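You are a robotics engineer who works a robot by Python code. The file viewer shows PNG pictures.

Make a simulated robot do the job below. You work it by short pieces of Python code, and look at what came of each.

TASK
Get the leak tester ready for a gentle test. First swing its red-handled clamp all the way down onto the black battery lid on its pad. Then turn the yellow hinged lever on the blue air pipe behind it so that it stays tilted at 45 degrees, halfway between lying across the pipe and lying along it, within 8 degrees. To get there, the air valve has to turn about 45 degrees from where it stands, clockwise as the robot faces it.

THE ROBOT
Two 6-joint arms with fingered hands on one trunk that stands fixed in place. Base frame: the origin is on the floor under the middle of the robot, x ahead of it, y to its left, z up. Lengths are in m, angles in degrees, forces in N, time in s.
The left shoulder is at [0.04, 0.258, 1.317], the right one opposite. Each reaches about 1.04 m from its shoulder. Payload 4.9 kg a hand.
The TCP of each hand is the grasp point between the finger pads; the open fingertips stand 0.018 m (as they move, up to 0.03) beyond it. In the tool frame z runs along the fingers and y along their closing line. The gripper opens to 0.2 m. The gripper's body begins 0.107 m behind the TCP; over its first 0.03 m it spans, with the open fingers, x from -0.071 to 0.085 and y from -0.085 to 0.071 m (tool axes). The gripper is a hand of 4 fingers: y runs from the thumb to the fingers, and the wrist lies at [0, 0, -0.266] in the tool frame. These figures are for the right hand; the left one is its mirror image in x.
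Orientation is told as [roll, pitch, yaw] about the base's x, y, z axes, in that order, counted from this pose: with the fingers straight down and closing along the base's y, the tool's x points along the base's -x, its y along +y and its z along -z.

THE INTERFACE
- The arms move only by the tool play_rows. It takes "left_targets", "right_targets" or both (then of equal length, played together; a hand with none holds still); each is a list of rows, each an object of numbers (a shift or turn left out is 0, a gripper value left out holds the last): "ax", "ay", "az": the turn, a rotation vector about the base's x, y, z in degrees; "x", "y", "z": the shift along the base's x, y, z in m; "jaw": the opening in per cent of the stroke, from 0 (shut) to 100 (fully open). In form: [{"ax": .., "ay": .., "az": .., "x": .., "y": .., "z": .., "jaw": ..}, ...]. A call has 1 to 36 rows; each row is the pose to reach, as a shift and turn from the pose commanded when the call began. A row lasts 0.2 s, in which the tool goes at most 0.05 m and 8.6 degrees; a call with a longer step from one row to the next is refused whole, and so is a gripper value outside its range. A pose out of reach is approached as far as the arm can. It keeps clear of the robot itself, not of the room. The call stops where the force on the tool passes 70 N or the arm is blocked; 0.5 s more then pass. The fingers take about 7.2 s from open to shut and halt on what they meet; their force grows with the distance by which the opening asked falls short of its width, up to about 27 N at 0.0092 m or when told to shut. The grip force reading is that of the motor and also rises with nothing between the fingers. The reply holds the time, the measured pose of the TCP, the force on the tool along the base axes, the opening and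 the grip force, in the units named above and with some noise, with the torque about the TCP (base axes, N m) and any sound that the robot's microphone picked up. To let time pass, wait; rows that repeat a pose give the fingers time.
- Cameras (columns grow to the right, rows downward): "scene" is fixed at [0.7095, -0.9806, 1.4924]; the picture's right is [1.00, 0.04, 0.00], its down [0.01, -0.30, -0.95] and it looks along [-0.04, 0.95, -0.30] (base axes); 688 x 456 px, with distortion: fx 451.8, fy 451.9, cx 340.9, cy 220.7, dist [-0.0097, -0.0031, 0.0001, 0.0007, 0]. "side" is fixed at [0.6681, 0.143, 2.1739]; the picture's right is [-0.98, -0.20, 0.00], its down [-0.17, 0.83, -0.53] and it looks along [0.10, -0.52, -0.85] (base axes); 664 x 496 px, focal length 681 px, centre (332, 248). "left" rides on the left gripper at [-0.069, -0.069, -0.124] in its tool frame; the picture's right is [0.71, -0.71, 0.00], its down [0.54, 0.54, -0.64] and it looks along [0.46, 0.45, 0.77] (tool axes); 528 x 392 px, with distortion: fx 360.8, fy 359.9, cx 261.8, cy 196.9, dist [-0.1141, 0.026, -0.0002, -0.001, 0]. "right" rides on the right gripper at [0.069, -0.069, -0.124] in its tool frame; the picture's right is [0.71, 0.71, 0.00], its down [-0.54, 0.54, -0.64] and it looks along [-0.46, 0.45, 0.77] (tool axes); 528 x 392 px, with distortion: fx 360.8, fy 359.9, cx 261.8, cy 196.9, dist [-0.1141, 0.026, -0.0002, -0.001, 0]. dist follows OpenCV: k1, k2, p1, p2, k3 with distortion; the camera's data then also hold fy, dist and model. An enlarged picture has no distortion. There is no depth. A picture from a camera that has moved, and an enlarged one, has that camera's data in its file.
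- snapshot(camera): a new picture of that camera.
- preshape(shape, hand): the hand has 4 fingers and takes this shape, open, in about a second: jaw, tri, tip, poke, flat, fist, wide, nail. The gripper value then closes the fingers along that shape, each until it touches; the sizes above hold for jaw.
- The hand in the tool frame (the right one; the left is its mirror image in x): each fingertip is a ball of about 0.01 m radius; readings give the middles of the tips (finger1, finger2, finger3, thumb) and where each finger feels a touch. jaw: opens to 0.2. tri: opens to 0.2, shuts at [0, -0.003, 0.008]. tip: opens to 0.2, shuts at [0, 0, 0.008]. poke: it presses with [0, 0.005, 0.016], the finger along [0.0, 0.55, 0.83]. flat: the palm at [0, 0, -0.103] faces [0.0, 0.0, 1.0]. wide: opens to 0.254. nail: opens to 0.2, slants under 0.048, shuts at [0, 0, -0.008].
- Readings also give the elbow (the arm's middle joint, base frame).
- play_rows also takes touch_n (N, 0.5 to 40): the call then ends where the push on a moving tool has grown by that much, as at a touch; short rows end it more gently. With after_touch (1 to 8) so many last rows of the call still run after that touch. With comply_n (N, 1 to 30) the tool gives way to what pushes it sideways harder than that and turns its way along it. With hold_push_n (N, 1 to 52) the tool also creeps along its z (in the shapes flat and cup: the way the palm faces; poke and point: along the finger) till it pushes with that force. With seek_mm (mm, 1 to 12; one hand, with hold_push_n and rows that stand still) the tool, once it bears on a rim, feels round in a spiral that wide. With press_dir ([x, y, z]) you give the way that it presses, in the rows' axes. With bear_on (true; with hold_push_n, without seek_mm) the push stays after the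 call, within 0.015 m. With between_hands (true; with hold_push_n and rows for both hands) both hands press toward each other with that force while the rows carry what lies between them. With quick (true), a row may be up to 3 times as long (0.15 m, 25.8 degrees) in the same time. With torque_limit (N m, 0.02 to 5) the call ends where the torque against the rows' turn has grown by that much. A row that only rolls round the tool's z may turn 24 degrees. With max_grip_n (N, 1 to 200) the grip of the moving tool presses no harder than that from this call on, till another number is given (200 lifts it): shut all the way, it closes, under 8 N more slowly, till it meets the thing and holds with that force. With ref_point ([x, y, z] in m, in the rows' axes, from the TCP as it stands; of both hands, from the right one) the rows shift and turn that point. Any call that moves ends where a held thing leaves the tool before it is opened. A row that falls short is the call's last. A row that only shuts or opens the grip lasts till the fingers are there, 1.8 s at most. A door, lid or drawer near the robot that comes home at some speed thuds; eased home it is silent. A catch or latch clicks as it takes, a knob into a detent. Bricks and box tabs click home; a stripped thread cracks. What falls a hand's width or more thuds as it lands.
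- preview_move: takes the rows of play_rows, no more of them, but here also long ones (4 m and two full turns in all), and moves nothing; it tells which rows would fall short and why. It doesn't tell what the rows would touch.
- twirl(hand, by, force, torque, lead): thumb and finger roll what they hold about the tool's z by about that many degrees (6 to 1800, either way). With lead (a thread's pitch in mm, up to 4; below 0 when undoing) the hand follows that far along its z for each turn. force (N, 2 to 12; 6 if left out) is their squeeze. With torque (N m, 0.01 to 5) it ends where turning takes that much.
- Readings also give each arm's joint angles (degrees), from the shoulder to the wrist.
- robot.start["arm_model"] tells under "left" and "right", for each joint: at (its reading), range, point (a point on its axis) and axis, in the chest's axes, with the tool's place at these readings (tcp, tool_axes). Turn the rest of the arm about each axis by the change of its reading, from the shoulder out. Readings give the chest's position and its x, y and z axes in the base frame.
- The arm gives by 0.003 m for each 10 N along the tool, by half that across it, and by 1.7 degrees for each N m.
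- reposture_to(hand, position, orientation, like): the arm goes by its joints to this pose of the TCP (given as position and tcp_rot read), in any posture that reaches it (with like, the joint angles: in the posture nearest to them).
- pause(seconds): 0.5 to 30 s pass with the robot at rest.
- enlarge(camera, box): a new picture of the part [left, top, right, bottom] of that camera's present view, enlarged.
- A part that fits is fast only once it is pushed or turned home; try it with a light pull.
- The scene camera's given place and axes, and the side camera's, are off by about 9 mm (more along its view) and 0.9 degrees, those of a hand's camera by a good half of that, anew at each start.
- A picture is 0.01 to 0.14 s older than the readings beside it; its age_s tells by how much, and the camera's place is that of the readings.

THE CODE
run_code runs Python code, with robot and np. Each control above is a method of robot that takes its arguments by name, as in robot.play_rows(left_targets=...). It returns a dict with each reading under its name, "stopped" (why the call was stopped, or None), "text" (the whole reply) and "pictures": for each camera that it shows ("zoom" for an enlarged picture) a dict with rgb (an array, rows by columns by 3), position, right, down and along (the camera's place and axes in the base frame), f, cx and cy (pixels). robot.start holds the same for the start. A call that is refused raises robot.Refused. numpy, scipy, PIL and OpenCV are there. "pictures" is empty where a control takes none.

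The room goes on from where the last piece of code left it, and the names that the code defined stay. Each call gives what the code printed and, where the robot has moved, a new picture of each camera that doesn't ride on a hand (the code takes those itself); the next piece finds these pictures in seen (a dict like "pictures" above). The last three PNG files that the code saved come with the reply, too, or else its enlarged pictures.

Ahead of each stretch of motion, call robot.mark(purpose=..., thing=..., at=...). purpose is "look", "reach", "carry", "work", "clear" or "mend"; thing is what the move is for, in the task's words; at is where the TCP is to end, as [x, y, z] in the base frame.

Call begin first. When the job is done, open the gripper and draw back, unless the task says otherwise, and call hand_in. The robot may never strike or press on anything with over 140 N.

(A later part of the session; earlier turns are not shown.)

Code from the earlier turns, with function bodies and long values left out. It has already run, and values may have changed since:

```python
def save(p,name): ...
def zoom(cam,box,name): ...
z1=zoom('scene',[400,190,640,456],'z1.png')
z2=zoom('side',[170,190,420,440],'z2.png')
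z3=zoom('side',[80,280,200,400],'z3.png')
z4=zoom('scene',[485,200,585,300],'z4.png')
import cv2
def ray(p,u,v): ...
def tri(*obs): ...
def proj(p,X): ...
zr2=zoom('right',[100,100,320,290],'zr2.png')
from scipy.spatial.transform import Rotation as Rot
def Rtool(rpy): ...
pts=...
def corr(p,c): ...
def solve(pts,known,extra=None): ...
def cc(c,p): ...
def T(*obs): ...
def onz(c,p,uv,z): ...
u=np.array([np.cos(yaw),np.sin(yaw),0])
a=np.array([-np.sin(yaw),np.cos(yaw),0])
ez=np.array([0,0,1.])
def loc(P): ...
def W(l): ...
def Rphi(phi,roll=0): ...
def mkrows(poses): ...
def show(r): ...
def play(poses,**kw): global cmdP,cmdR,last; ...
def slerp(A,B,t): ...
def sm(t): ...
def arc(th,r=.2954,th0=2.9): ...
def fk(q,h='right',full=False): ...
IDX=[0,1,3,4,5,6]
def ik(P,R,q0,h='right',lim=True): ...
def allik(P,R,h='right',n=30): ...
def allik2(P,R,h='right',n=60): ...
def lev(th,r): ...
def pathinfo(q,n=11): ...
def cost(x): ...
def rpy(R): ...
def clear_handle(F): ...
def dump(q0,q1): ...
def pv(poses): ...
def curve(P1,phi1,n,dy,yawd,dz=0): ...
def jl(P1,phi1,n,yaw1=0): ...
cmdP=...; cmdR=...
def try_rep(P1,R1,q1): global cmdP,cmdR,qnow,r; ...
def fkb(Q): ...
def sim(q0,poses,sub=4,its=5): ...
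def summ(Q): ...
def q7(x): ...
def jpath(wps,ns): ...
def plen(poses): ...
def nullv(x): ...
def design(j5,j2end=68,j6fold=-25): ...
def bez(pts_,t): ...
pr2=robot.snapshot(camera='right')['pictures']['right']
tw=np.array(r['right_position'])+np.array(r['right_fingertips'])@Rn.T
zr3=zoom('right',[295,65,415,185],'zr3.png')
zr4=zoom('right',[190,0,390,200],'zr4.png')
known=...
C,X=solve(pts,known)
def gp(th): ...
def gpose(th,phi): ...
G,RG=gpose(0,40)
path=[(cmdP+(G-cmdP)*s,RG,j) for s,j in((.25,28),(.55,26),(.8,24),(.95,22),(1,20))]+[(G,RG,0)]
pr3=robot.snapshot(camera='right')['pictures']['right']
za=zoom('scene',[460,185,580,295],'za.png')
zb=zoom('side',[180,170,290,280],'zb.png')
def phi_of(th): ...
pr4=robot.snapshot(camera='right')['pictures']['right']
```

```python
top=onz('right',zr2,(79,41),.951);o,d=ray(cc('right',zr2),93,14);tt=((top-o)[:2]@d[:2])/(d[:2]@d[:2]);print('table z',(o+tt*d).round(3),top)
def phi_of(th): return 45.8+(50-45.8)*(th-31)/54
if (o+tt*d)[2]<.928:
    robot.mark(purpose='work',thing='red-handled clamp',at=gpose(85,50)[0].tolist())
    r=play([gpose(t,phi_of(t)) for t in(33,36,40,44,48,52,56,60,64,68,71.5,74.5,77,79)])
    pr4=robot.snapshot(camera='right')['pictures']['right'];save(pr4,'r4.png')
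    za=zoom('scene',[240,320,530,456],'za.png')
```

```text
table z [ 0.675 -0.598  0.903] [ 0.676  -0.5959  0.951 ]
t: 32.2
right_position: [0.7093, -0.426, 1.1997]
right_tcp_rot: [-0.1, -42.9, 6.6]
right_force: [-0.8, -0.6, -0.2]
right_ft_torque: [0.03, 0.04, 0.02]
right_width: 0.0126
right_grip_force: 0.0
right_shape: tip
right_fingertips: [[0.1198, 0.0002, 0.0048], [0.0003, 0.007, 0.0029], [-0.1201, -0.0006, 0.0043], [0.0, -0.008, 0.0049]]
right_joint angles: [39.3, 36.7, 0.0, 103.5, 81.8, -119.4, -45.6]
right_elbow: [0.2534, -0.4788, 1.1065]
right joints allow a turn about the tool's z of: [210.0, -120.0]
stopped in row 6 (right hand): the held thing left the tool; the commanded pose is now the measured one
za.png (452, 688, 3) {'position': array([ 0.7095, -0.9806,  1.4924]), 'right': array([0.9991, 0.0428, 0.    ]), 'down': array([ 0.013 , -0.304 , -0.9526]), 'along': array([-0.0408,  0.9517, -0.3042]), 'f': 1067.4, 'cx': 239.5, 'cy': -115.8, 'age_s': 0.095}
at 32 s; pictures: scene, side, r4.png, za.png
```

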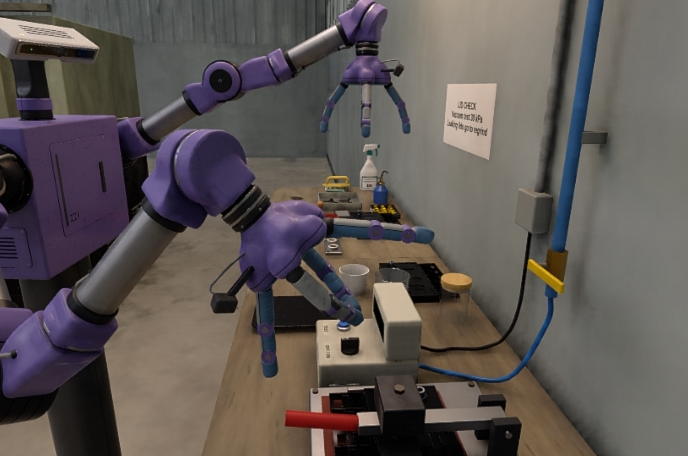

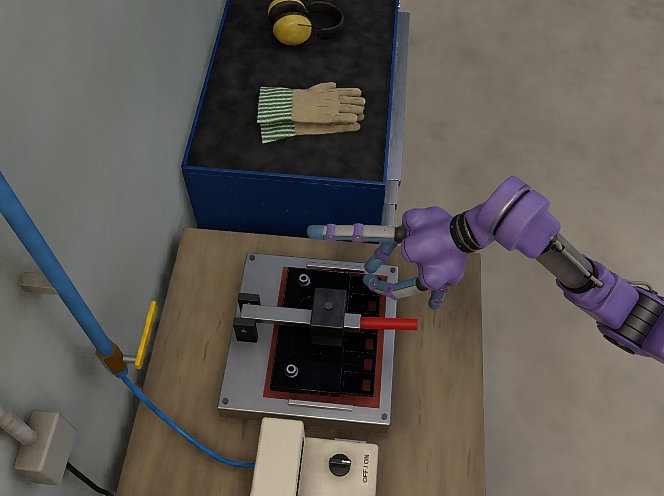

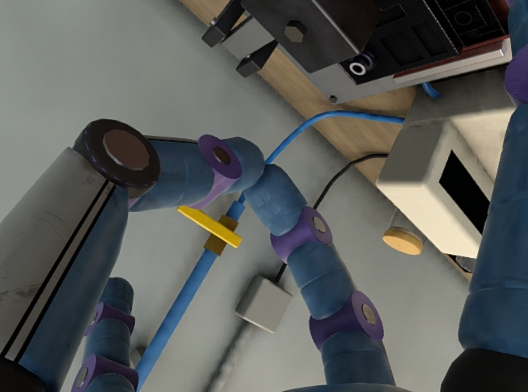

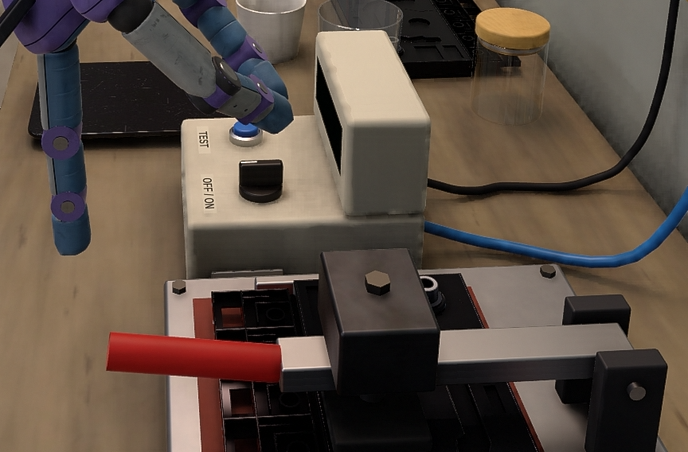

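```python
print(last['text'])
qnow=np.array(r['right_joint angles'])
zc=zoom('side',[225,250,430,410],'zc.png')
zd=zoom('scene',[350,390,450,456],'zd.png')
ze=zoom('side',[295,290,375,360],'ze.png')
for th in(80,83,85,87):
    def rot(P):
        l=loc(P);t=np.radians(th);return W([l[0]*np.cos(t)-l[2]*np.sin(t),l[1],l[0]*np.sin(t)+l[2]*np.cos(t)])
    print(th,proj(cc('scene',za),rot(X['redtop'])).round(1),proj(cc('scene',za),rot(X['redbot'])).round(1),proj(cc('side',zc),rot(X['redtop'])).round(1))
print(proj(cc('side',zc),X['post1']),proj(cc('side',zc),X['post2']))
```

```text
t: 32.2
left_position: [0.7363, 0.2581, 1.3857]
left_tcp_rot: [-0.1, 0.0, 0.0]
left_force: [0.4, -0.2, 1.0]
left_ft_torque: [-0.01, 0.04, -0.01]
left_width: 0.1997
left_grip_force: 0.1
left_shape: jaw
left_fingertips: [[-0.1097, 0.0001, 0.0087], [0.0001, 0.1105, 0.0078], [0.1102, -0.0009, 0.0083], [-0.0001, -0.1106, 0.0076]]
left_joint angles: [114.0, 0.0, 0.0, 3.2, 109.1, 160.5, -161.0]
left_elbow: [0.3689, 0.2579, 1.4985]
right_position: [0.7093, -0.426, 1.1997]
right_tcp_rot: [-0.1, -42.9, 6.6]
right_force: [-0.8, -0.6, -0.2]
right_ft_torque: [0.03, 0.04, 0.02]
right_width: 0.0126
right_grip_force: 0.0
right_shape: tip
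right_fingertips: [[0.1198, 0.0002, 0.0048], [0.0003, 0.007, 0.0029], [-0.1201, -0.0006, 0.0043], [0.0, -0.008, 0.0049]]
right_joint angles: [39.3, 36.7, 0.0, 103.5, 81.8, -119.4, -45.6]
right_elbow: [0.2534, -0.4788, 1.1065]
right joints allow a turn about the tool's z of: [210.0, -120.0]
chest position: [-0.0005, 0.0003, 1.3174]
chest axes: [[1.0, 0.0001, 0.0], [-0.0001, 1.0, -0.0001], [0.0, 0.0001, 1.0]]
stopped in row 6 (right hand): the held thing left the tool; the commanded pose is now the measured one
zc.png (496, 664, 3) {'position': array([0.6681, 0.143 , 2.1739]), 'right': array([-0.9807, -0.1956,  0.    ]), 'down': array([-0.1661,  0.8324, -0.5287]), 'along': array([ 0.1034, -0.5185, -0.8488]), 'f': 2112.3, 'cx': 345.9, 'cy': -6.2, 'age_s': 0.085}
zd.png (452, 688, 3) {'position': array([ 0.7095, -0.9806,  1.4924]), 'right': array([0.9991, 0.0428, 0.    ]), 'down': array([ 0.013 , -0.304 , -0.9526]), 'along': array([-0.0408,  0.9517, -0.3042]), 'f': 3075.2, 'cx': -59.1, 'cy': -1153.6, 'age_s': 0.095}
ze.png (496, 664, 3) {'position': array([0.6681, 0.143 , 2.1739]), 'right': array([-0.9807, -0.1956,  0.    ]), 'down': array([-0.1661,  0.8324, -0.5287]), 'along': array([ 0.1034, -0.5185, -0.8488]), 'f': 4828.0, 'cx': 310.7, 'cy': -297.6, 'age_s': 0.085}
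80 [112.5 317.6] [282.6 342.2] [608.4 206.6]
83 [110.2 340.9] [281.1 357.4] [608.2 219.3]
85 [109.4 356.2] [280.6 367.3] [607.3 227.6]
87 [109.3 371.4] [280.6 377.2] [605.7 235.7]
[219.39111071 366.79390829] [256.87127527  86.9069774 ]
at 32 s; pictures: zc.png, zd.png, ze.png
```

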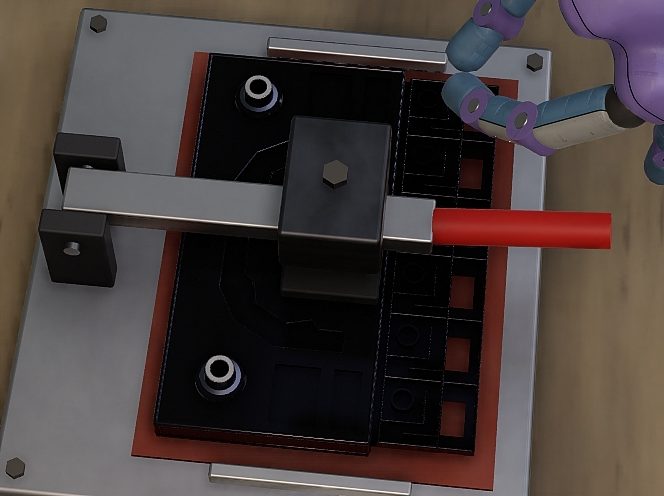

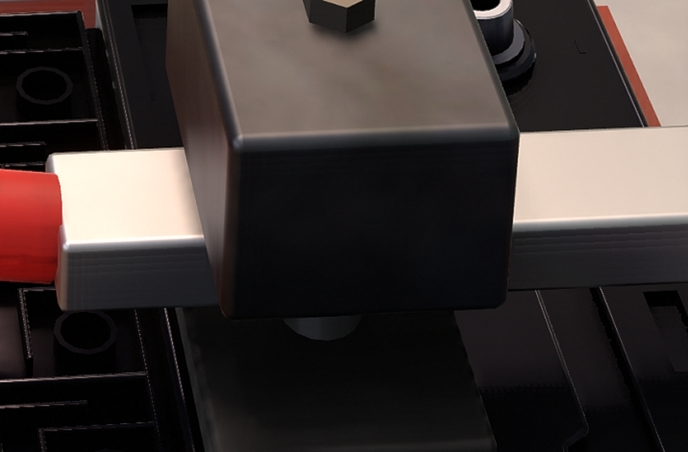

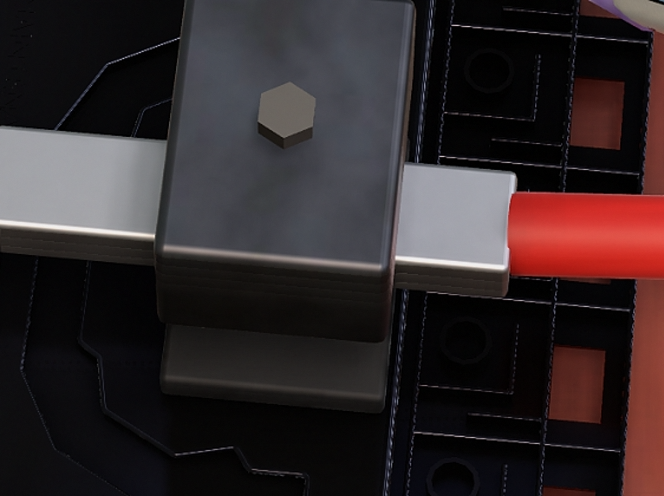

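```python
from scipy.ndimage import map_coordinates,gaussian_filter
def edge(p,A,B,w=5,ch=None,n=40,sign=0):
    im=np.asarray(p['rgb']).astype(float);g=im.mean(2) if ch is None else ch(im);g=gaussian_filter(g,.8)
    A=np.array(A,float);B=np.array(B,float);d=(B-A)/np.linalg.norm(B-A);nn=np.array([-d[1],d[0]]);o=[];ts=np.arange(-w,w+.01,.1)
    for s in np.linspace(0,1,n):
        c=A+(B-A)*s;q=c+ts[:,None]*nn;v=map_coordinates(g,[q[:,1],q[:,0]],order=3,mode='nearest');gr=np.gradient(v)
        gr=np.abs(gr) if sign==0 else sign*gr
        o.append(q[np.argmax(gr)])
    o=np.array(o,np.float32);vx,vy,x0,y0=cv2.fitLine(o,cv2.DIST_HUBER,0,.01,.01).ravel();v=np.array([vx,vy]);c=np.array([x0,y0])
    return c+v*((A-c)@v),c+v*((B-c)@v)
def onplane(c,p,uv,nrm,P):
    o,d=ray(cc(c,p),*uv);return o+d*((P-o)@nrm)/(d@nrm)
e1=edge(zc,(75,169),(270,186),sign=1);print('bar top edge',[loc(onplane('side',zc,e,a,W([0,-.0125,0]))) for e in e1],(e1[1]-e1[0])[1]/(e1[1]-e1[0])[0])
e2=edge(zc,(145,457),(485,488),ch=lambda im:im[...,0]-im[...,2]);print('pad edge slope',(e2[1]-e2[0])[1]/(e2[1]-e2[0])[0],[loc(onz('side',zc,e,.953)) for e in e2])
e3=edge(zc,(110,12),(440,40));print('plate edge slope',(e3[1]-e3[0])[1]/(e3[1]-e3[0])[0],[loc(onz('side',zc,e,.951)) for e in e3])
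print('foot lower edge',[loc(onplane('side',ze,e,a,W([0,.0405,0]))) for e in((168,393),(380,412))])
print('lid top corners',[ (loc(t[0]),t[1]) for t in (T(('side',z2,(318,154)),('right',zr2,(101,251))),T(('side',z2,(283,388)),('right',zr2,(340,301)),('scene',z1,(228,331))))])
```

```text
bar top edge [array([ 0.0045, -0.0125,  0.0095]), array([-0.1149, -0.0125,  0.0098])] 0.08471442700473167
pad edge slope 0.09920761037609545 [array([-0.0553,  0.1398, -0.058 ]), array([-0.2583,  0.1414, -0.058 ])]
plate edge slope 0.08802367316386234 [array([ 0.0126, -0.1665, -0.06  ]), array([-0.2109, -0.1652, -0.06  ])]
foot lower edge [array([-0.1279,  0.0405, -0.0341]), array([-0.1847,  0.0405, -0.0343])]
lid top corners [(array([-0.0613, -0.125 , -0.0347]), [0.0002, 0.0002]), (array([-0.061 ,  0.1271, -0.0351]), [0.0008, 0.001, 0.0002])]
at 32 s; pictures: none, as the robot has not moved
```

```python
print(loc(X['ltip']),loc(X['lroot']),loc(X['stem']))
V=W([.1205,.1800,.1705])
def Ru(t): return Rot.from_rotvec(u*np.radians(t)).as_matrix()
def vpose(t,rr=.072,back=0,yw=0,ph=0):
    R=Ru(t)@Rot.from_euler('z',yw,degrees=True).as_matrix()@Rphi(ph,90)
    return lev(t,rr)-(.005+back)*R[:,2],R
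for yw,ph in((0,0),(6,0),(0,6),(5,6),(-5,6),(0,10)):
    q=np.array([62,4,0,35,63,-14,-53.]);o=[]
    for t,b in((0,.06),(0,.03),(0,0),(22,0),(48,0),(45,.06)):
        q,e=ik(*vpose(t,back=b,yw=yw,ph=ph),q);o.append(q[IDX].round(0).astype(int).tolist()+[round(e,3)])
    print(yw,ph,o)
boxes={'weight':([-.187,-.04,-.035],[-.122,.04,.06]),'bar':([-.325,-.015,-.012],[.02,.015,.03]),'bracket':([-.02,-.04,-.06],[.02,.04,.02]),'tester':([-.24,.21,-.11],[-.06,.38,.05]),'lever':([.116,.08,.16],[.125,.192,.181]),'pipe':([.14,.16,.1],[.18,.2,1]),'wall':([.21,-1,-1],[1,1,1])}
def clear(poses,names=boxes):
    T_=[(np.array(p),rad) for p,rad in(((.135,0,0),.013),((-.135,0,0),.013),((.095,0,-.055),.014),((-.095,0,-.055),.014),((0,.035,.008),.011),((0,-.035,.008),.011),((0,.065,-.05),.014),((0,-.065,-.05),.014),((.069,-.069,-.13),.028),((0,0,-.13),.075),((0,0,-.266),.07))]
    o={}
    for k in names:
        lo,hi=boxes[k];o[k]=round(float(min(np.linalg.norm(loc(p[0]+p[1]@t)-np.clip(loc(p[0]+p[1]@t),lo,hi))-rad for p in poses for t,rad in T_)),3)
    return o
YW,PH=3,5
PV,RV=vpose(0,back=.035,yw=YW,ph=PH)
n=20
path=[(bez([cmdP,cmdP+[.07,.05,.04],PV-.09*RV[:,2]+[0,0,.01],PV],sm(s)*.7+s*.3),slerp(cmdR,RV,.5*sm(s/.9)+.5*s/.9),6+19*min(1,s*2)) for s in np.linspace(0,1,n+1)[1:]]
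print(plen(path),clear(path),clear([vpose(t,yw=YW,ph=PH) for t in range(0,50,5)]))
q=qnow.copy()
for p in path: q,e=ik(p[0],p[1],q);print(q[IDX].round(0),end=' ')
print(pv(path+[vpose(t,yw=YW,ph=PH) for t in(0,15,30,50)]))
```

```text
[0.1193 0.0815 0.1716] [0.1218 0.1908 0.1698] [0.146  0.1798 0.1704]
0 0 [[46, 6, 63, 37, -25, -19, np.float64(0.0)], [52, 5, 53, 42, -20, -28, np.float64(0.0)], [59, 4, 39, 56, -15, -46, np.float64(0.0)], [59, 4, 36, 68, -13, -37, np.float64(0.0)], [58, 2, 34, 81, -10, -26, np.float64(0.0)], [43, 4, 61, 39, -19, 19, np.float64(0.0)]]
6 0 [[47, 9, 60, 59, -28, -36, np.float64(0.0)], [54, 7, 49, 66, -25, -46, np.float64(0.0)], [62, 6, 34, 80, -22, -65, np.float64(0.0)], [61, 6, 30, 101, -20, -66, np.float64(0.0)], [61, 4, 25, 126, -19, -68, np.float64(0.0)], [44, 6, 56, 78, -17, -19, np.float64(0.0)]]
0 6 [[48, 6, 65, 32, -35, -8, np.float64(0.0)], [54, 5, 54, 33, -30, -14, np.float64(0.0)], [61, 4, 41, 38, -23, -24, np.float64(0.0)], [60, 5, 37, 51, -21, -16, np.float64(0.0)], [60, 4, 34, 69, -19, -10, np.float64(0.0)], [45, 6, 60, 47, -28, 18, np.float64(0.0)]]
5 6 [[49, 8, 62, 47, -37, -20, np.float64(0.0)], [55, 7, 52, 49, -32, -27, np.float64(0.0)], [62, 6, 37, 56, -26, -39, np.float64(0.0)], [62, 6, 33, 75, -24, -38, np.float64(0.0)], [62, 5, 27, 100, -22, -39, np.float64(0.0)], [45, 8, 57, 68, -26, -3, np.float64(0.0)]]
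-5 6 [[47, 3, 66, 17, -34, 3, np.float64(0.0)], [53, 3, 56, 16, -29, 0, np.float64(0.0)], [60, 2, 42, 17, -21, -5, np.float64(0.0)], [60, 3, 40, 28, -21, 6, np.float64(0.0)], [59, 3, 37, 41, -20, 18, np.float64(0.0)], [46, 4, 63, 31, -32, 34, np.float64(0.0)]]
0 10 [[50, 6, 65, 31, -42, -4, np.float64(0.0)], [55, 5, 54, 31, -36, -9, np.float64(0.0)], [62, 4, 41, 33, -29, -16, np.float64(0.0)], [62, 5, 37, 48, -27, -10, np.float64(0.0)], [61, 5, 32, 69, -24, -7, np.float64(0.0)], [47, 7, 59, 52, -34, 18, np.float64(0.0)]]
(np.float64(0.335), np.float64(96.0), np.float64(0.025), np.float64(6.7)) {'weight': 0.073, 'bar': 0.055, 'bracket': 0.099, 'tester': 0.051, 'lever': 0.025, 'pipe': 0.061, 'wall': 0.107} {'weight': 0.021, 'bar': 0.052, 'bracket': 0.045, 'tester': 0.048, 'lever': -0.009, 'pipe': 0.01, 'wall': 0.072}
[  39.   37.  103.   82. -117.  -44.] [  40.   37.  102.   82. -115.  -43.] [  40.   36.  101.   81. -112.  -41.] [  40.   35.  100.   80. -108.  -39.] [  40.   34.   99.   78. -104.  -37.] [  41.   32.   97.   76. -100.  -35.] [ 41.  30.  96.  73. -95. -33.] [ 41.  28.  93.  70. -90. -31.] [ 42.  25.  91.  66. -84. -30.] [ 42.  22.  88.  63. -78. -28.] [ 43.  20.  85.  59. -72. -27.] [ 43.  17.  82.  55. -65. -25.] [ 44.  15.  78.  52. -59. -24.] [ 45.  12.  74.  49. -53. -22.] [ 46.  11.  70.  47. -47. -21.] [ 48.   9.  67.  45. -41. -20.] [ 49.   8.  63.  43. -37. -20.] [ 50.   7.  60.  42. -33. -19.] [ 52.   7.  57.  43. -31. -21.] [ 53.   6.  55.  44. -30. -23.] every row is in reach
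at 32 s; pictures: scene, side
```

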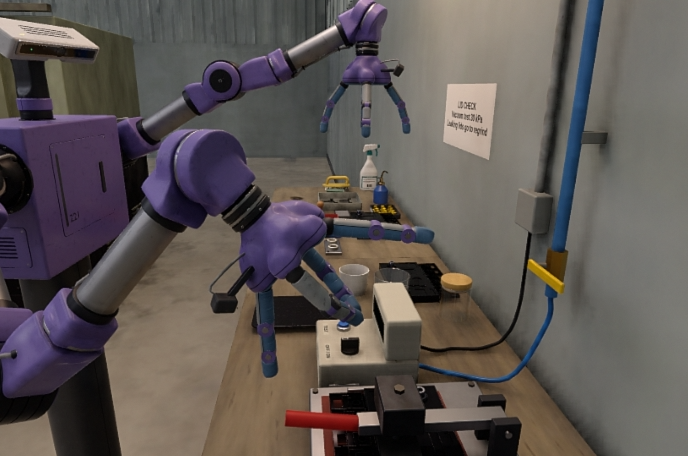

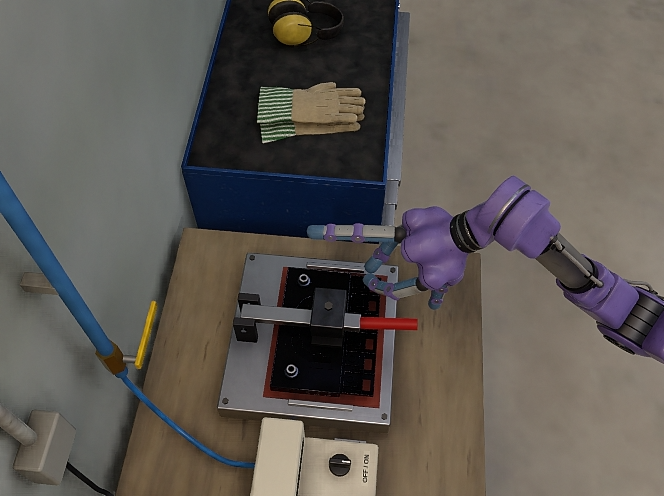

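```python
YW,PH=1,5
PV,RV=vpose(0,back=.03,yw=YW,ph=PH)
n=18
path=[(bez([cmdP,cmdP+[.07,.05,.04],PV-.09*RV[:,2]+[0,0,.01],PV],sm(s)*.7+s*.3),slerp(cmdR,RV,.5*sm(s/.9)+.5*s/.9),8+17*min(1,s*2)) for s in np.linspace(0,1,n+1)[1:]]
print(plen(path),clear(path),clear([vpose(t,yw=YW,ph=PH) for t in range(0,50,5)]))
robot.mark(purpose='reach',thing='yellow hinged lever',at=vpose(0,yw=YW,ph=PH)[0].tolist())
r=play(path);qnow=np.array(r['right_joint angles'])
pr5=robot.snapshot(camera='right')['pictures']['right'];save(pr5,'r5.png')
za=zoom('scene',[480,225,590,325],'za.png');zb=zoom('side',[90,270,210,400],'zb.png')
Rn=Rtool(r['right_tcp_rot']);tw=np.array(r['right_position'])+np.array(r['right_fingertips'])@Rn.T
for t in tw: print(loc(t),proj(cc('right',pr5),t).round(1),proj(cc('scene',za),t).round(1),proj(cc('side',zb),t).round(1))
for n_ in('ltip','lroot'): print(n_,proj(cc('right',pr5),X[n_]).round(1))
```

```text
(np.float64(0.34), np.float64(97.0), np.float64(0.028), np.float64(7.5)) {'weight': 0.076, 'bar': 0.055, 'bracket': 0.101, 'tester': 0.048, 'lever': 0.022, 'pipe': 0.057, 'wall': 0.102} {'weight': 0.031, 'bar': 0.051, 'bracket': 0.044, 'tester': 0.049, 'lever': -0.009, 'pipe': 0.01, 'wall': 0.072}
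t: 36.5
right_position: [1.0088, -0.2811, 1.1853]
right_tcp_rot: [84.8, -0.1, -82.5]
right_force: [0.1, 0.3, -0.1]
right_ft_torque: [0.0, 0.0, -0.01]
right_width: 0.0514
right_grip_force: 0.0
right_shape: tip
right_fingertips: [[0.1465, 0.0002, -0.0126], [0.0005, 0.0349, 0.0077], [-0.1462, 0.0, -0.0127], [-0.0004, -0.0339, 0.008]]
right_joint angles: [53.4, 5.2, 0.0, 53.8, 36.7, -28.8, -17.8]
right_elbow: [0.3566, -0.2896, 1.1222]
right joints allow a turn about the tool's z of: [190.0, -150.0]
za.png (452, 688, 3) {'position': array([ 0.7095, -0.9806,  1.4924]), 'right': array([0.9991, 0.0428, 0.    ]), 'down': array([ 0.013 , -0.304 , -0.9526]), 'along': array([-0.0408,  0.9517, -0.3042]), 'f': 2038.9, 'cx': -533.5, 'cy': -19.6, 'age_s': 0.067}
zb.png (496, 664, 3) {'position': array([0.6681, 0.143 , 2.1739]), 'right': array([-0.9807, -0.1956,  0.    ]), 'down': array([-0.1661,  0.8324, -0.5287]), 'along': array([ 0.1034, -0.5185, -0.8488]), 'f': 2599.7, 'cx': 1026.4, 'cy': -83.9, 'age_s': 0.056}
[0.0706 0.2546 0.1754] [ 682.1 -114.9] [137.7 109.1] [371.2 530. ]
[0.0961 0.109  0.2084] [314.1 215.9] [377.  161.6] [373.1 150.5]
[ 0.0748 -0.0381  0.1757] [ 93.7 334.4] [546.5 451.3] [ 509.  -105.9]
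[0.0902 0.1079 0.1399] [202.2 129. ] [337.2 336.5] [420.1 221.9]
ltip [226.9 176.8]
lroot [397.2  21.6]
at 36 s; pictures: scene, side, r5.png, za.png, zb.png
```

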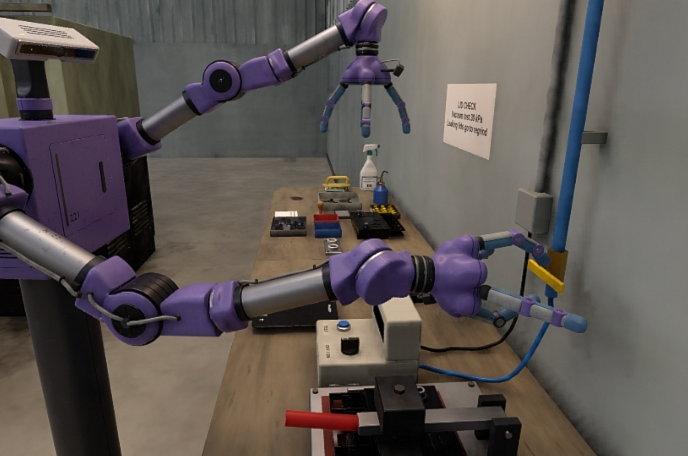

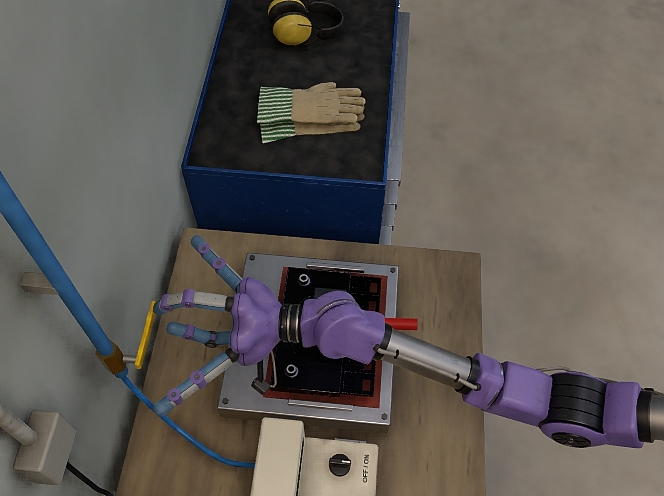

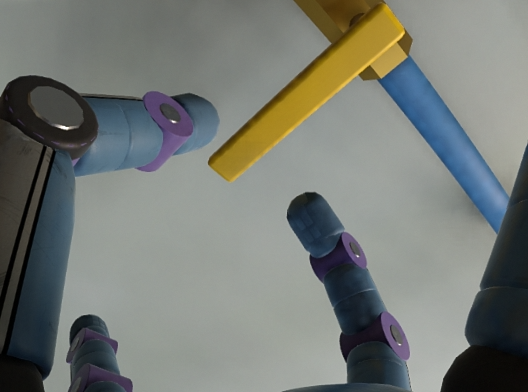

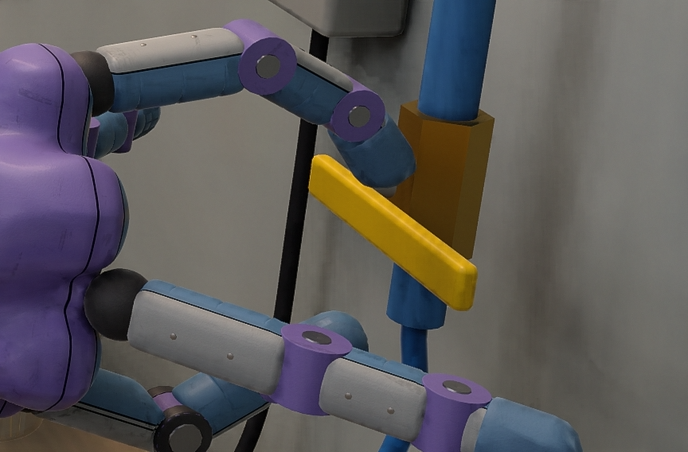

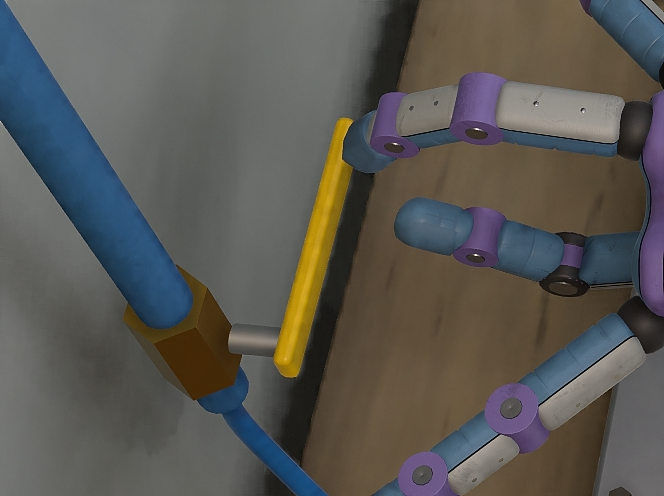

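```python
GV,RV=vpose(0,yw=YW,ph=PH)
robot.mark(purpose='reach',thing='yellow hinged lever',at=GV.tolist())
path=[(cmdP+(GV-cmdP)*s,RV,j) for s,j in((.3,23),(.65,21),(.9,19),(1,17))]+[(GV,RV,0)]
r=play(path,max_grip_n=15)
pr6=robot.snapshot(camera='right')['pictures']['right'];save(pr6,'r6.png')
za=zoom('scene',[500,235,590,325],'za.png');zb=zoom('side',[90,270,210,420],'zb.png')
```

```text
t: 39.3
right_position: [1.0393, -0.2773, 1.1821]
right_tcp_rot: [84.7, -0.1, -82.5]
right_force: [3.0, 0.5, 0.3]
right_ft_torque: [-0.02, 0.0, -0.01]
right_width: 0.0132
right_grip_force: 14.7
right_shape: tip
right_fingertips: [[0.1292, -0.0001, -0.0003], [-0.0002, 0.0149, 0.0083], [-0.1314, 0.0002, -0.0018], [-0.0005, -0.0162, 0.0081]]
right_touch: [-, [0.0, 0.009, 0.0077], -, [0.0004, -0.0102, 0.0072]]
right_joint angles: [60.6, 4.4, 0.0, 40.2, 42.4, -22.5, -28.4]
right_elbow: [0.3812, -0.287, 1.1634]
right joints allow a turn about the tool's z of: [200.0, -140.0]
za.png (452, 688, 3) {'position': array([ 0.7095, -0.9806,  1.4924]), 'right': array([0.9991, 0.0428, 0.    ]), 'down': array([ 0.013 , -0.304 , -0.9526]), 'along': array([-0.0408,  0.9517, -0.3042]), 'f': 2264.6, 'cx': -680.8, 'cy': -71.8, 'age_s': 0.099}
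zb.png (496, 664, 3) {'position': array([0.6681, 0.143 , 2.1739]), 'right': array([-0.9807, -0.1956,  0.    ]), 'down': array([-0.1661,  0.8324, -0.5287]), 'along': array([ 0.1034, -0.5185, -0.8488]), 'f': 2253.1, 'cx': 933.8, 'cy': -72.7, 'age_s': 0.088}
at 39 s; pictures: scene, side, r6.png, za.png, zb.png
```

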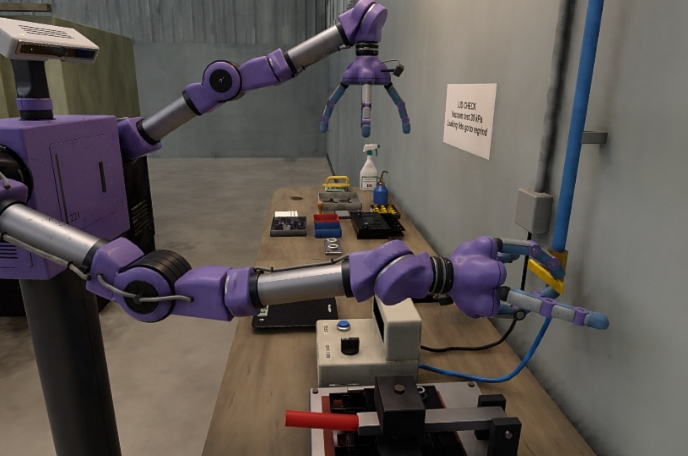

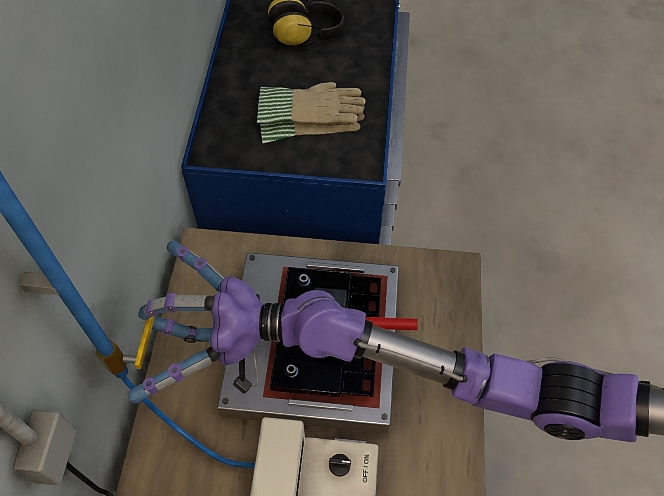

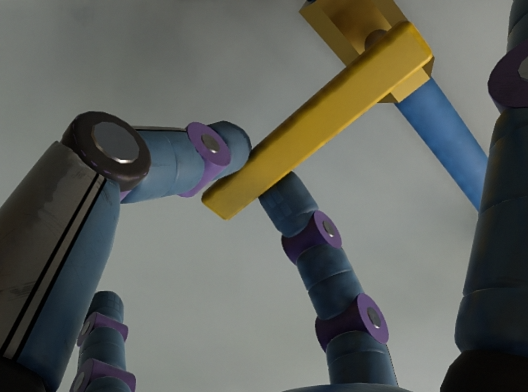

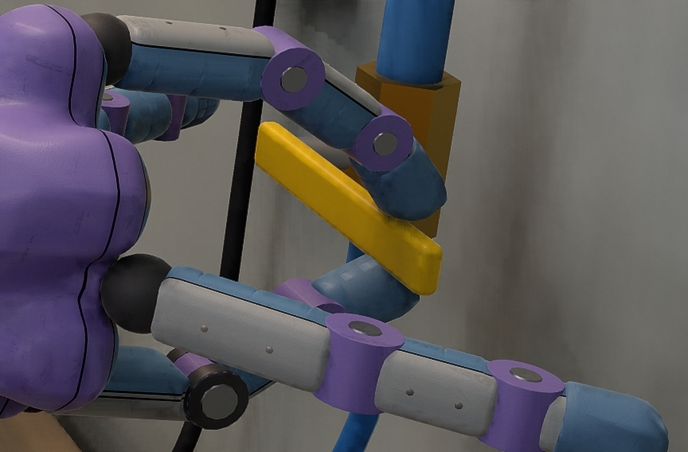

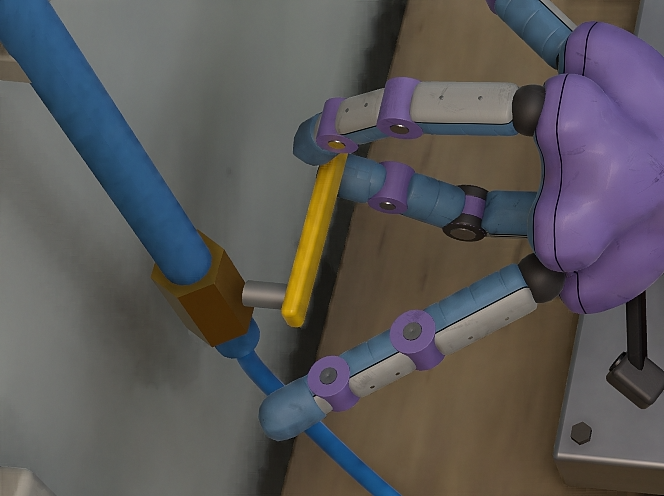

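```python
robot.mark(purpose='work',thing='yellow hinged lever',at=vpose(45,yw=YW,ph=PH)[0].tolist())
r=play([vpose(t,yw=YW,ph=PH) for t in(1.5,4,7.5,11.5,15.5,19.5,23.5,27.5,31.5,35.5,39,42,44,45)])
pr7=robot.snapshot(camera='right')['pictures']['right'];save(pr7,'r7.png')
za=zoom('scene',[500,235,600,345],'za.png');zb=zoom('side',[90,280,210,410],'zb.png')
def ymask(p):
    im=np.asarray(p['rgb']).astype(np.uint8);h=cv2.cvtColor(im,cv2.COLOR_RGB2HSV)
    return (h[...,0]>=20)&(h[...,0]<=30)&(h[...,1]>150)&(h[...,2]>125)
for t in(35,40,45,50):
    print(t,'tip',proj(cc('scene',za),lev(t,.0985)).round(0),proj(cc('side',zb),lev(t,.0985)).round(0),proj(cc('right',pr7),lev(t,.0985)).round(0))
```

```text
t: 42.6
right_position: [1.0371, -0.2564, 1.1308]
right_tcp_rot: [86.2, 45.0, -82.2]
right_force: [4.6, -3.4, 1.1]
right_ft_torque: [-0.06, -0.02, -0.08]
right_width: 0.0132
right_grip_force: 14.9
right_shape: tip
right_fingertips: [[0.1152, 0.0001, 0.0061], [0.0, 0.0167, 0.0078], [-0.1159, 0.0003, 0.006], [-0.0005, -0.0162, 0.0081]]
right_touch: [-, [0.0, 0.0083, 0.0093], -, [-0.0002, -0.0085, 0.0072]]
right_joint angles: [59.4, 3.8, 0.0, 33.8, 73.1, -17.3, -17.3]
right_elbow: [0.3772, -0.2851, 1.158]
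right joints allow a turn about the tool's z of: [190.0, -150.0]
za.png (452, 688, 3) {'position': array([ 0.7095, -0.9806,  1.4924]), 'right': array([0.9991, 0.0428, 0.    ]), 'down': array([ 0.013 , -0.304 , -0.9526]), 'along': array([-0.0408,  0.9517, -0.3042]), 'f': 1851.2, 'cx': -514.6, 'cy': -58.7, 'age_s': 0.056}
zb.png (496, 664, 3) {'position': array([0.6681, 0.143 , 2.1739]), 'right': array([-0.9807, -0.1956,  0.    ]), 'down': array([-0.1661,  0.8324, -0.5287]), 'along': array([ 0.1034, -0.5185, -0.8488]), 'f': 2599.7, 'cx': 1026.4, 'cy': -122.1, 'age_s': 0.046}
35 tip [349. 330.] [367. 185.] [249. 223.]
40 tip [340. 339.] [368. 203.] [234. 214.]
45 tip [331. 345.] [368. 221.] [220. 204.]
50 tip [321. 350.] [367. 239.] [207. 193.]
at 43 s; pictures: scene, side, r7.png, za.png, zb.png
```

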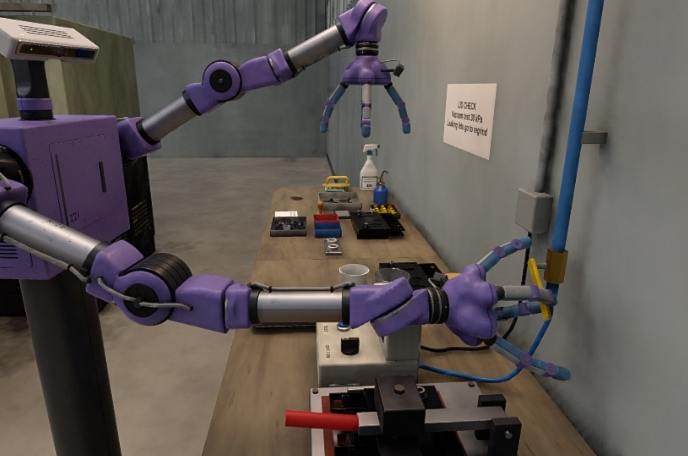

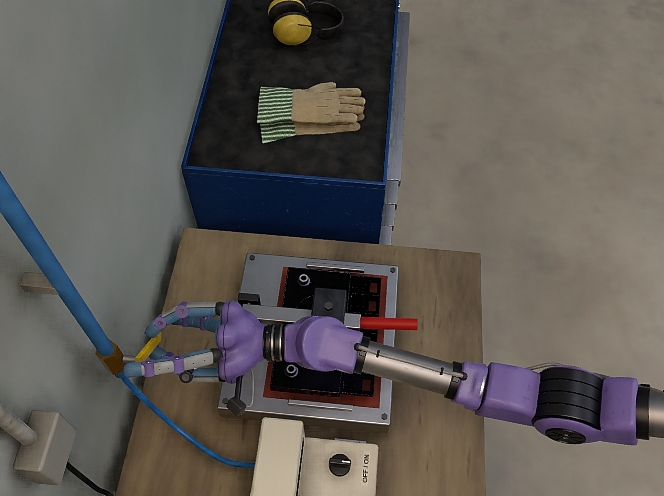

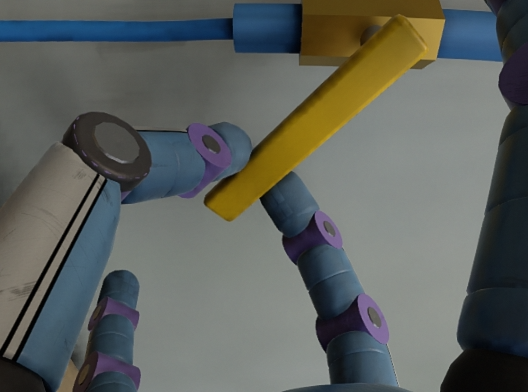

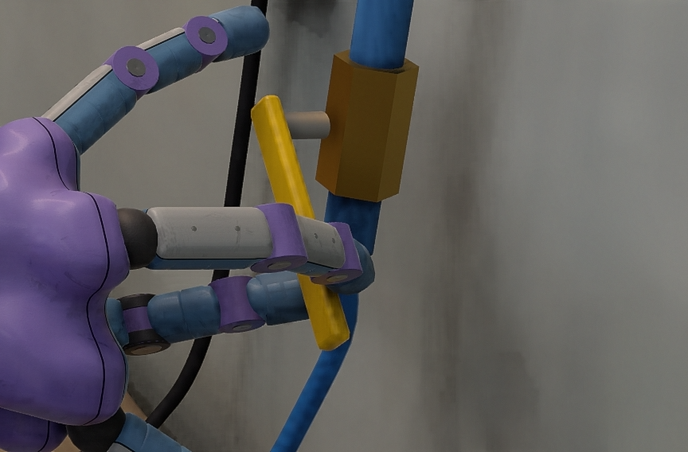

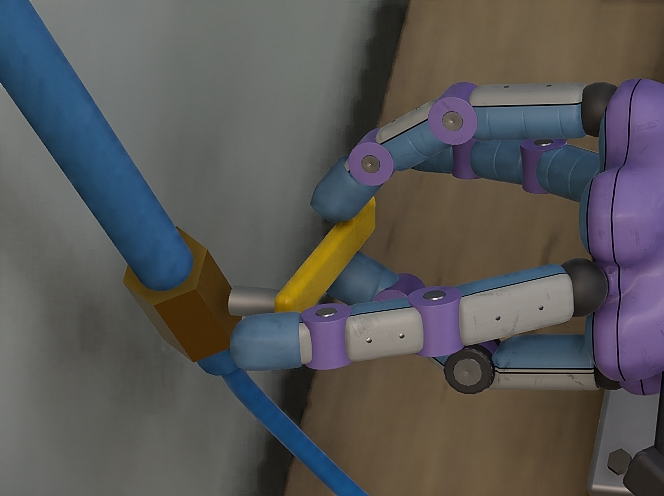

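```python
yel=lambda im:(im[...,0]+im[...,1])/2-im[...,2]
def ang(c,p,A,B,uu=.1165,w=6):
    e=edge(p,A,B,w=w,ch=yel);l=[loc(onplane(c,p,x,u,W([uu,0,0]))) for x in e];d=l[1]-l[0]
    return round(float(np.degrees(np.arctan2(-d[2],-d[1]))),1)
print('before',ang('right',pr6,(372,105),(296,166)),'after',ang('right',pr7,(400,77),(300,164)))
for c_,p_,A_,B_ in(('scene',za,(266,103),(334,343)),('right',pr7,(414,32),(217,212)),('right',pr6,(420,38),(214,210))):
    l=[loc(onplane(c_,p_,x,u,W([.1205 if c_=='scene' else .1165,0,0]))) for x in(A_,B_)];d=l[1]-l[0];print(c_,l,np.degrees(np.arctan2(-d[2],-d[1])).round(1))
```

```text
before -0.0 after 42.9
scene [array([0.1205, 0.1867, 0.1785]), array([0.1205, 0.1083, 0.1032])] 43.8
right [array([0.1165, 0.1885, 0.1727]), array([0.1165, 0.1086, 0.0997])] 42.4
right [array([0.1165, 0.1908, 0.1664]), array([0.1165, 0.082 , 0.1669])] -0.3
at 43 s; pictures: none, as the robot has not moved
```

```python
zt=cmdR[:,2];END=cmdP-.15*u+.14*ez
path=[(bez([cmdP,cmdP-.06*zt,cmdP-.06*u+.08*ez,END],sm(s)*.7+.3*s),cmdR,min(30,22+30*s)) for s in np.linspace(0,1,13)[1:]]
cl=clear(path);print(cl,plen(path),pv(path))
if min(cl[k] for k in('weight','bar','bracket','tester'))>.025:
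    robot.mark(purpose='clear',thing='yellow hinged lever',at=END.tolist())
    r=play([(cmdP,cmdR,20)]+path)
    za=zoom('scene',[500,235,600,345],'za.png');zb=zoom('side',[90,280,210,410],'zb.png');zf=zoom('scene',[240,320,530,456],'zf.png')
```

```text
{'weight': 0.031, 'bar': 0.041, 'bracket': 0.035, 'tester': 0.05, 'lever': 0.003, 'pipe': 0.016, 'wall': 0.079} (np.float64(0.21), np.float64(0.0), np.float64(0.025), np.float64(0.0)) every row is in reach
t: 46.9
right_position: [0.8872, -0.2732, 1.271]
right_tcp_rot: [85.8, 45.0, -82.1]
right_force: [0.4, 0.1, -0.5]
right_ft_torque: [0.02, -0.06, 0.02]
right_width: 0.0594
right_grip_force: 0.1
right_shape: tip
right_fingertips: [[0.1459, 0.0002, -0.0131], [0.0004, 0.0387, 0.0082], [-0.1457, 0.0001, -0.0131], [0.0001, -0.0389, 0.0081]]
right_joint angles: [39.6, 9.3, 0.0, 90.2, 38.6, -51.2, 46.5]
right_elbow: [0.3015, -0.3175, 1.054]
right joints allow a turn about the tool's z of: [120.0, -220.0]
za.png (452, 688, 3) {'position': array([ 0.7095, -0.9806,  1.4924]), 'right': array([0.9991, 0.0428, 0.    ]), 'down': array([ 0.013 , -0.304 , -0.9526]), 'along': array([-0.0408,  0.9517, -0.3042]), 'f': 1851.2, 'cx': -514.6, 'cy': -58.7, 'age_s': 0.098}
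zb.png (496, 664, 3) {'position': array([0.6681, 0.143 , 2.1739]), 'right': array([-0.9807, -0.1956,  0.    ]), 'down': array([-0.1661,  0.8324, -0.5287]), 'along': array([ 0.1034, -0.5185, -0.8488]), 'f': 2599.7, 'cx': 1026.4, 'cy': -122.1, 'age_s': 0.087}
zf.png (452, 688, 3) {'position': array([ 0.7095, -0.9806,  1.4924]), 'right': array([0.9991, 0.0428, 0.    ]), 'down': array([ 0.013 , -0.304 , -0.9526]), 'along': array([-0.0408,  0.9517, -0.3042]), 'f': 1067.4, 'cx': 239.5, 'cy': -115.8, 'age_s': 0.098}
at 47 s; pictures: scene, side, za.png, zb.png, zf.png
```

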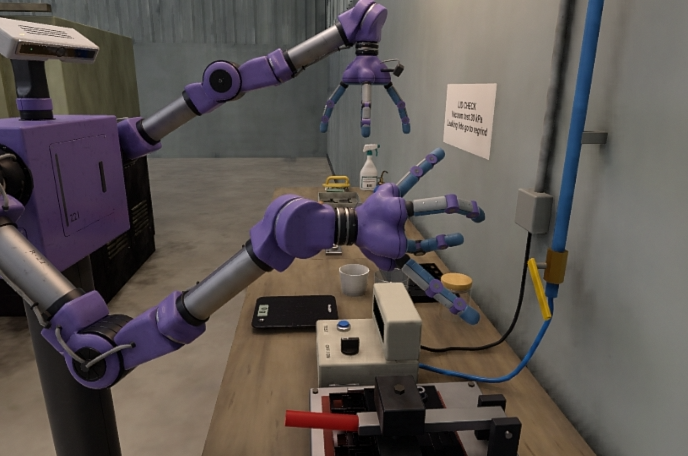

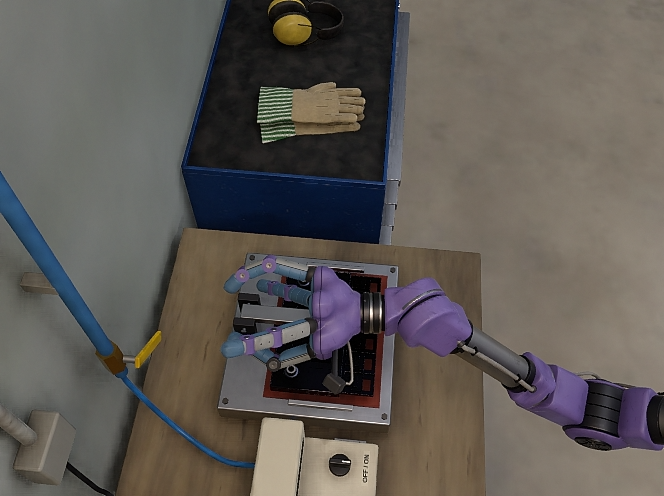

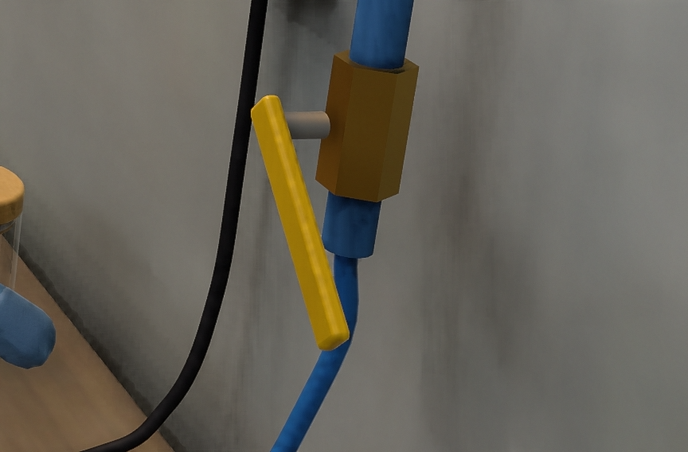

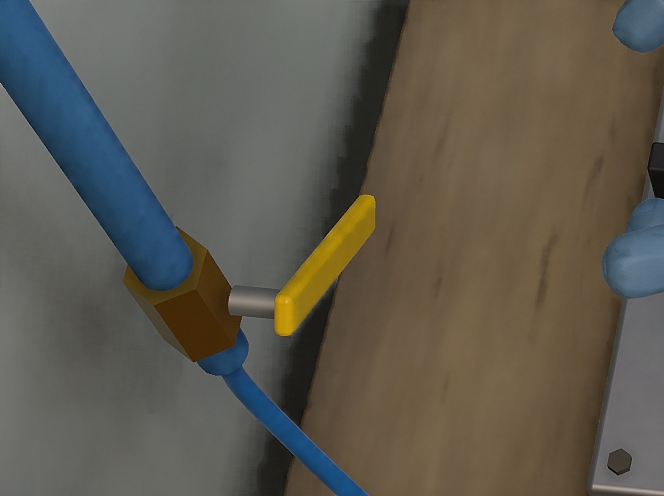

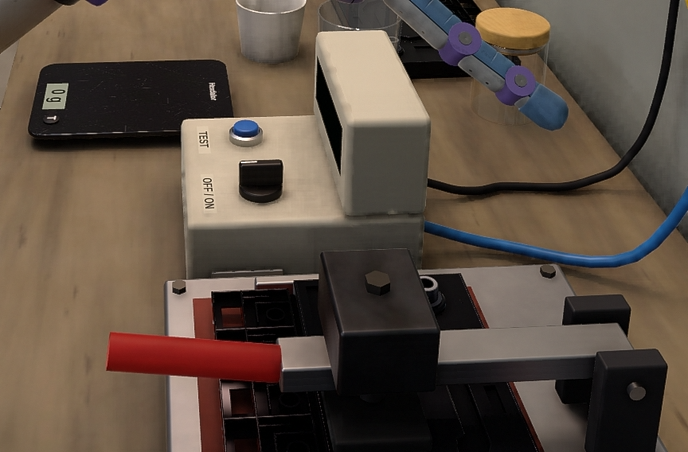

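Request:
hand_in()

```text
Handed in.
```

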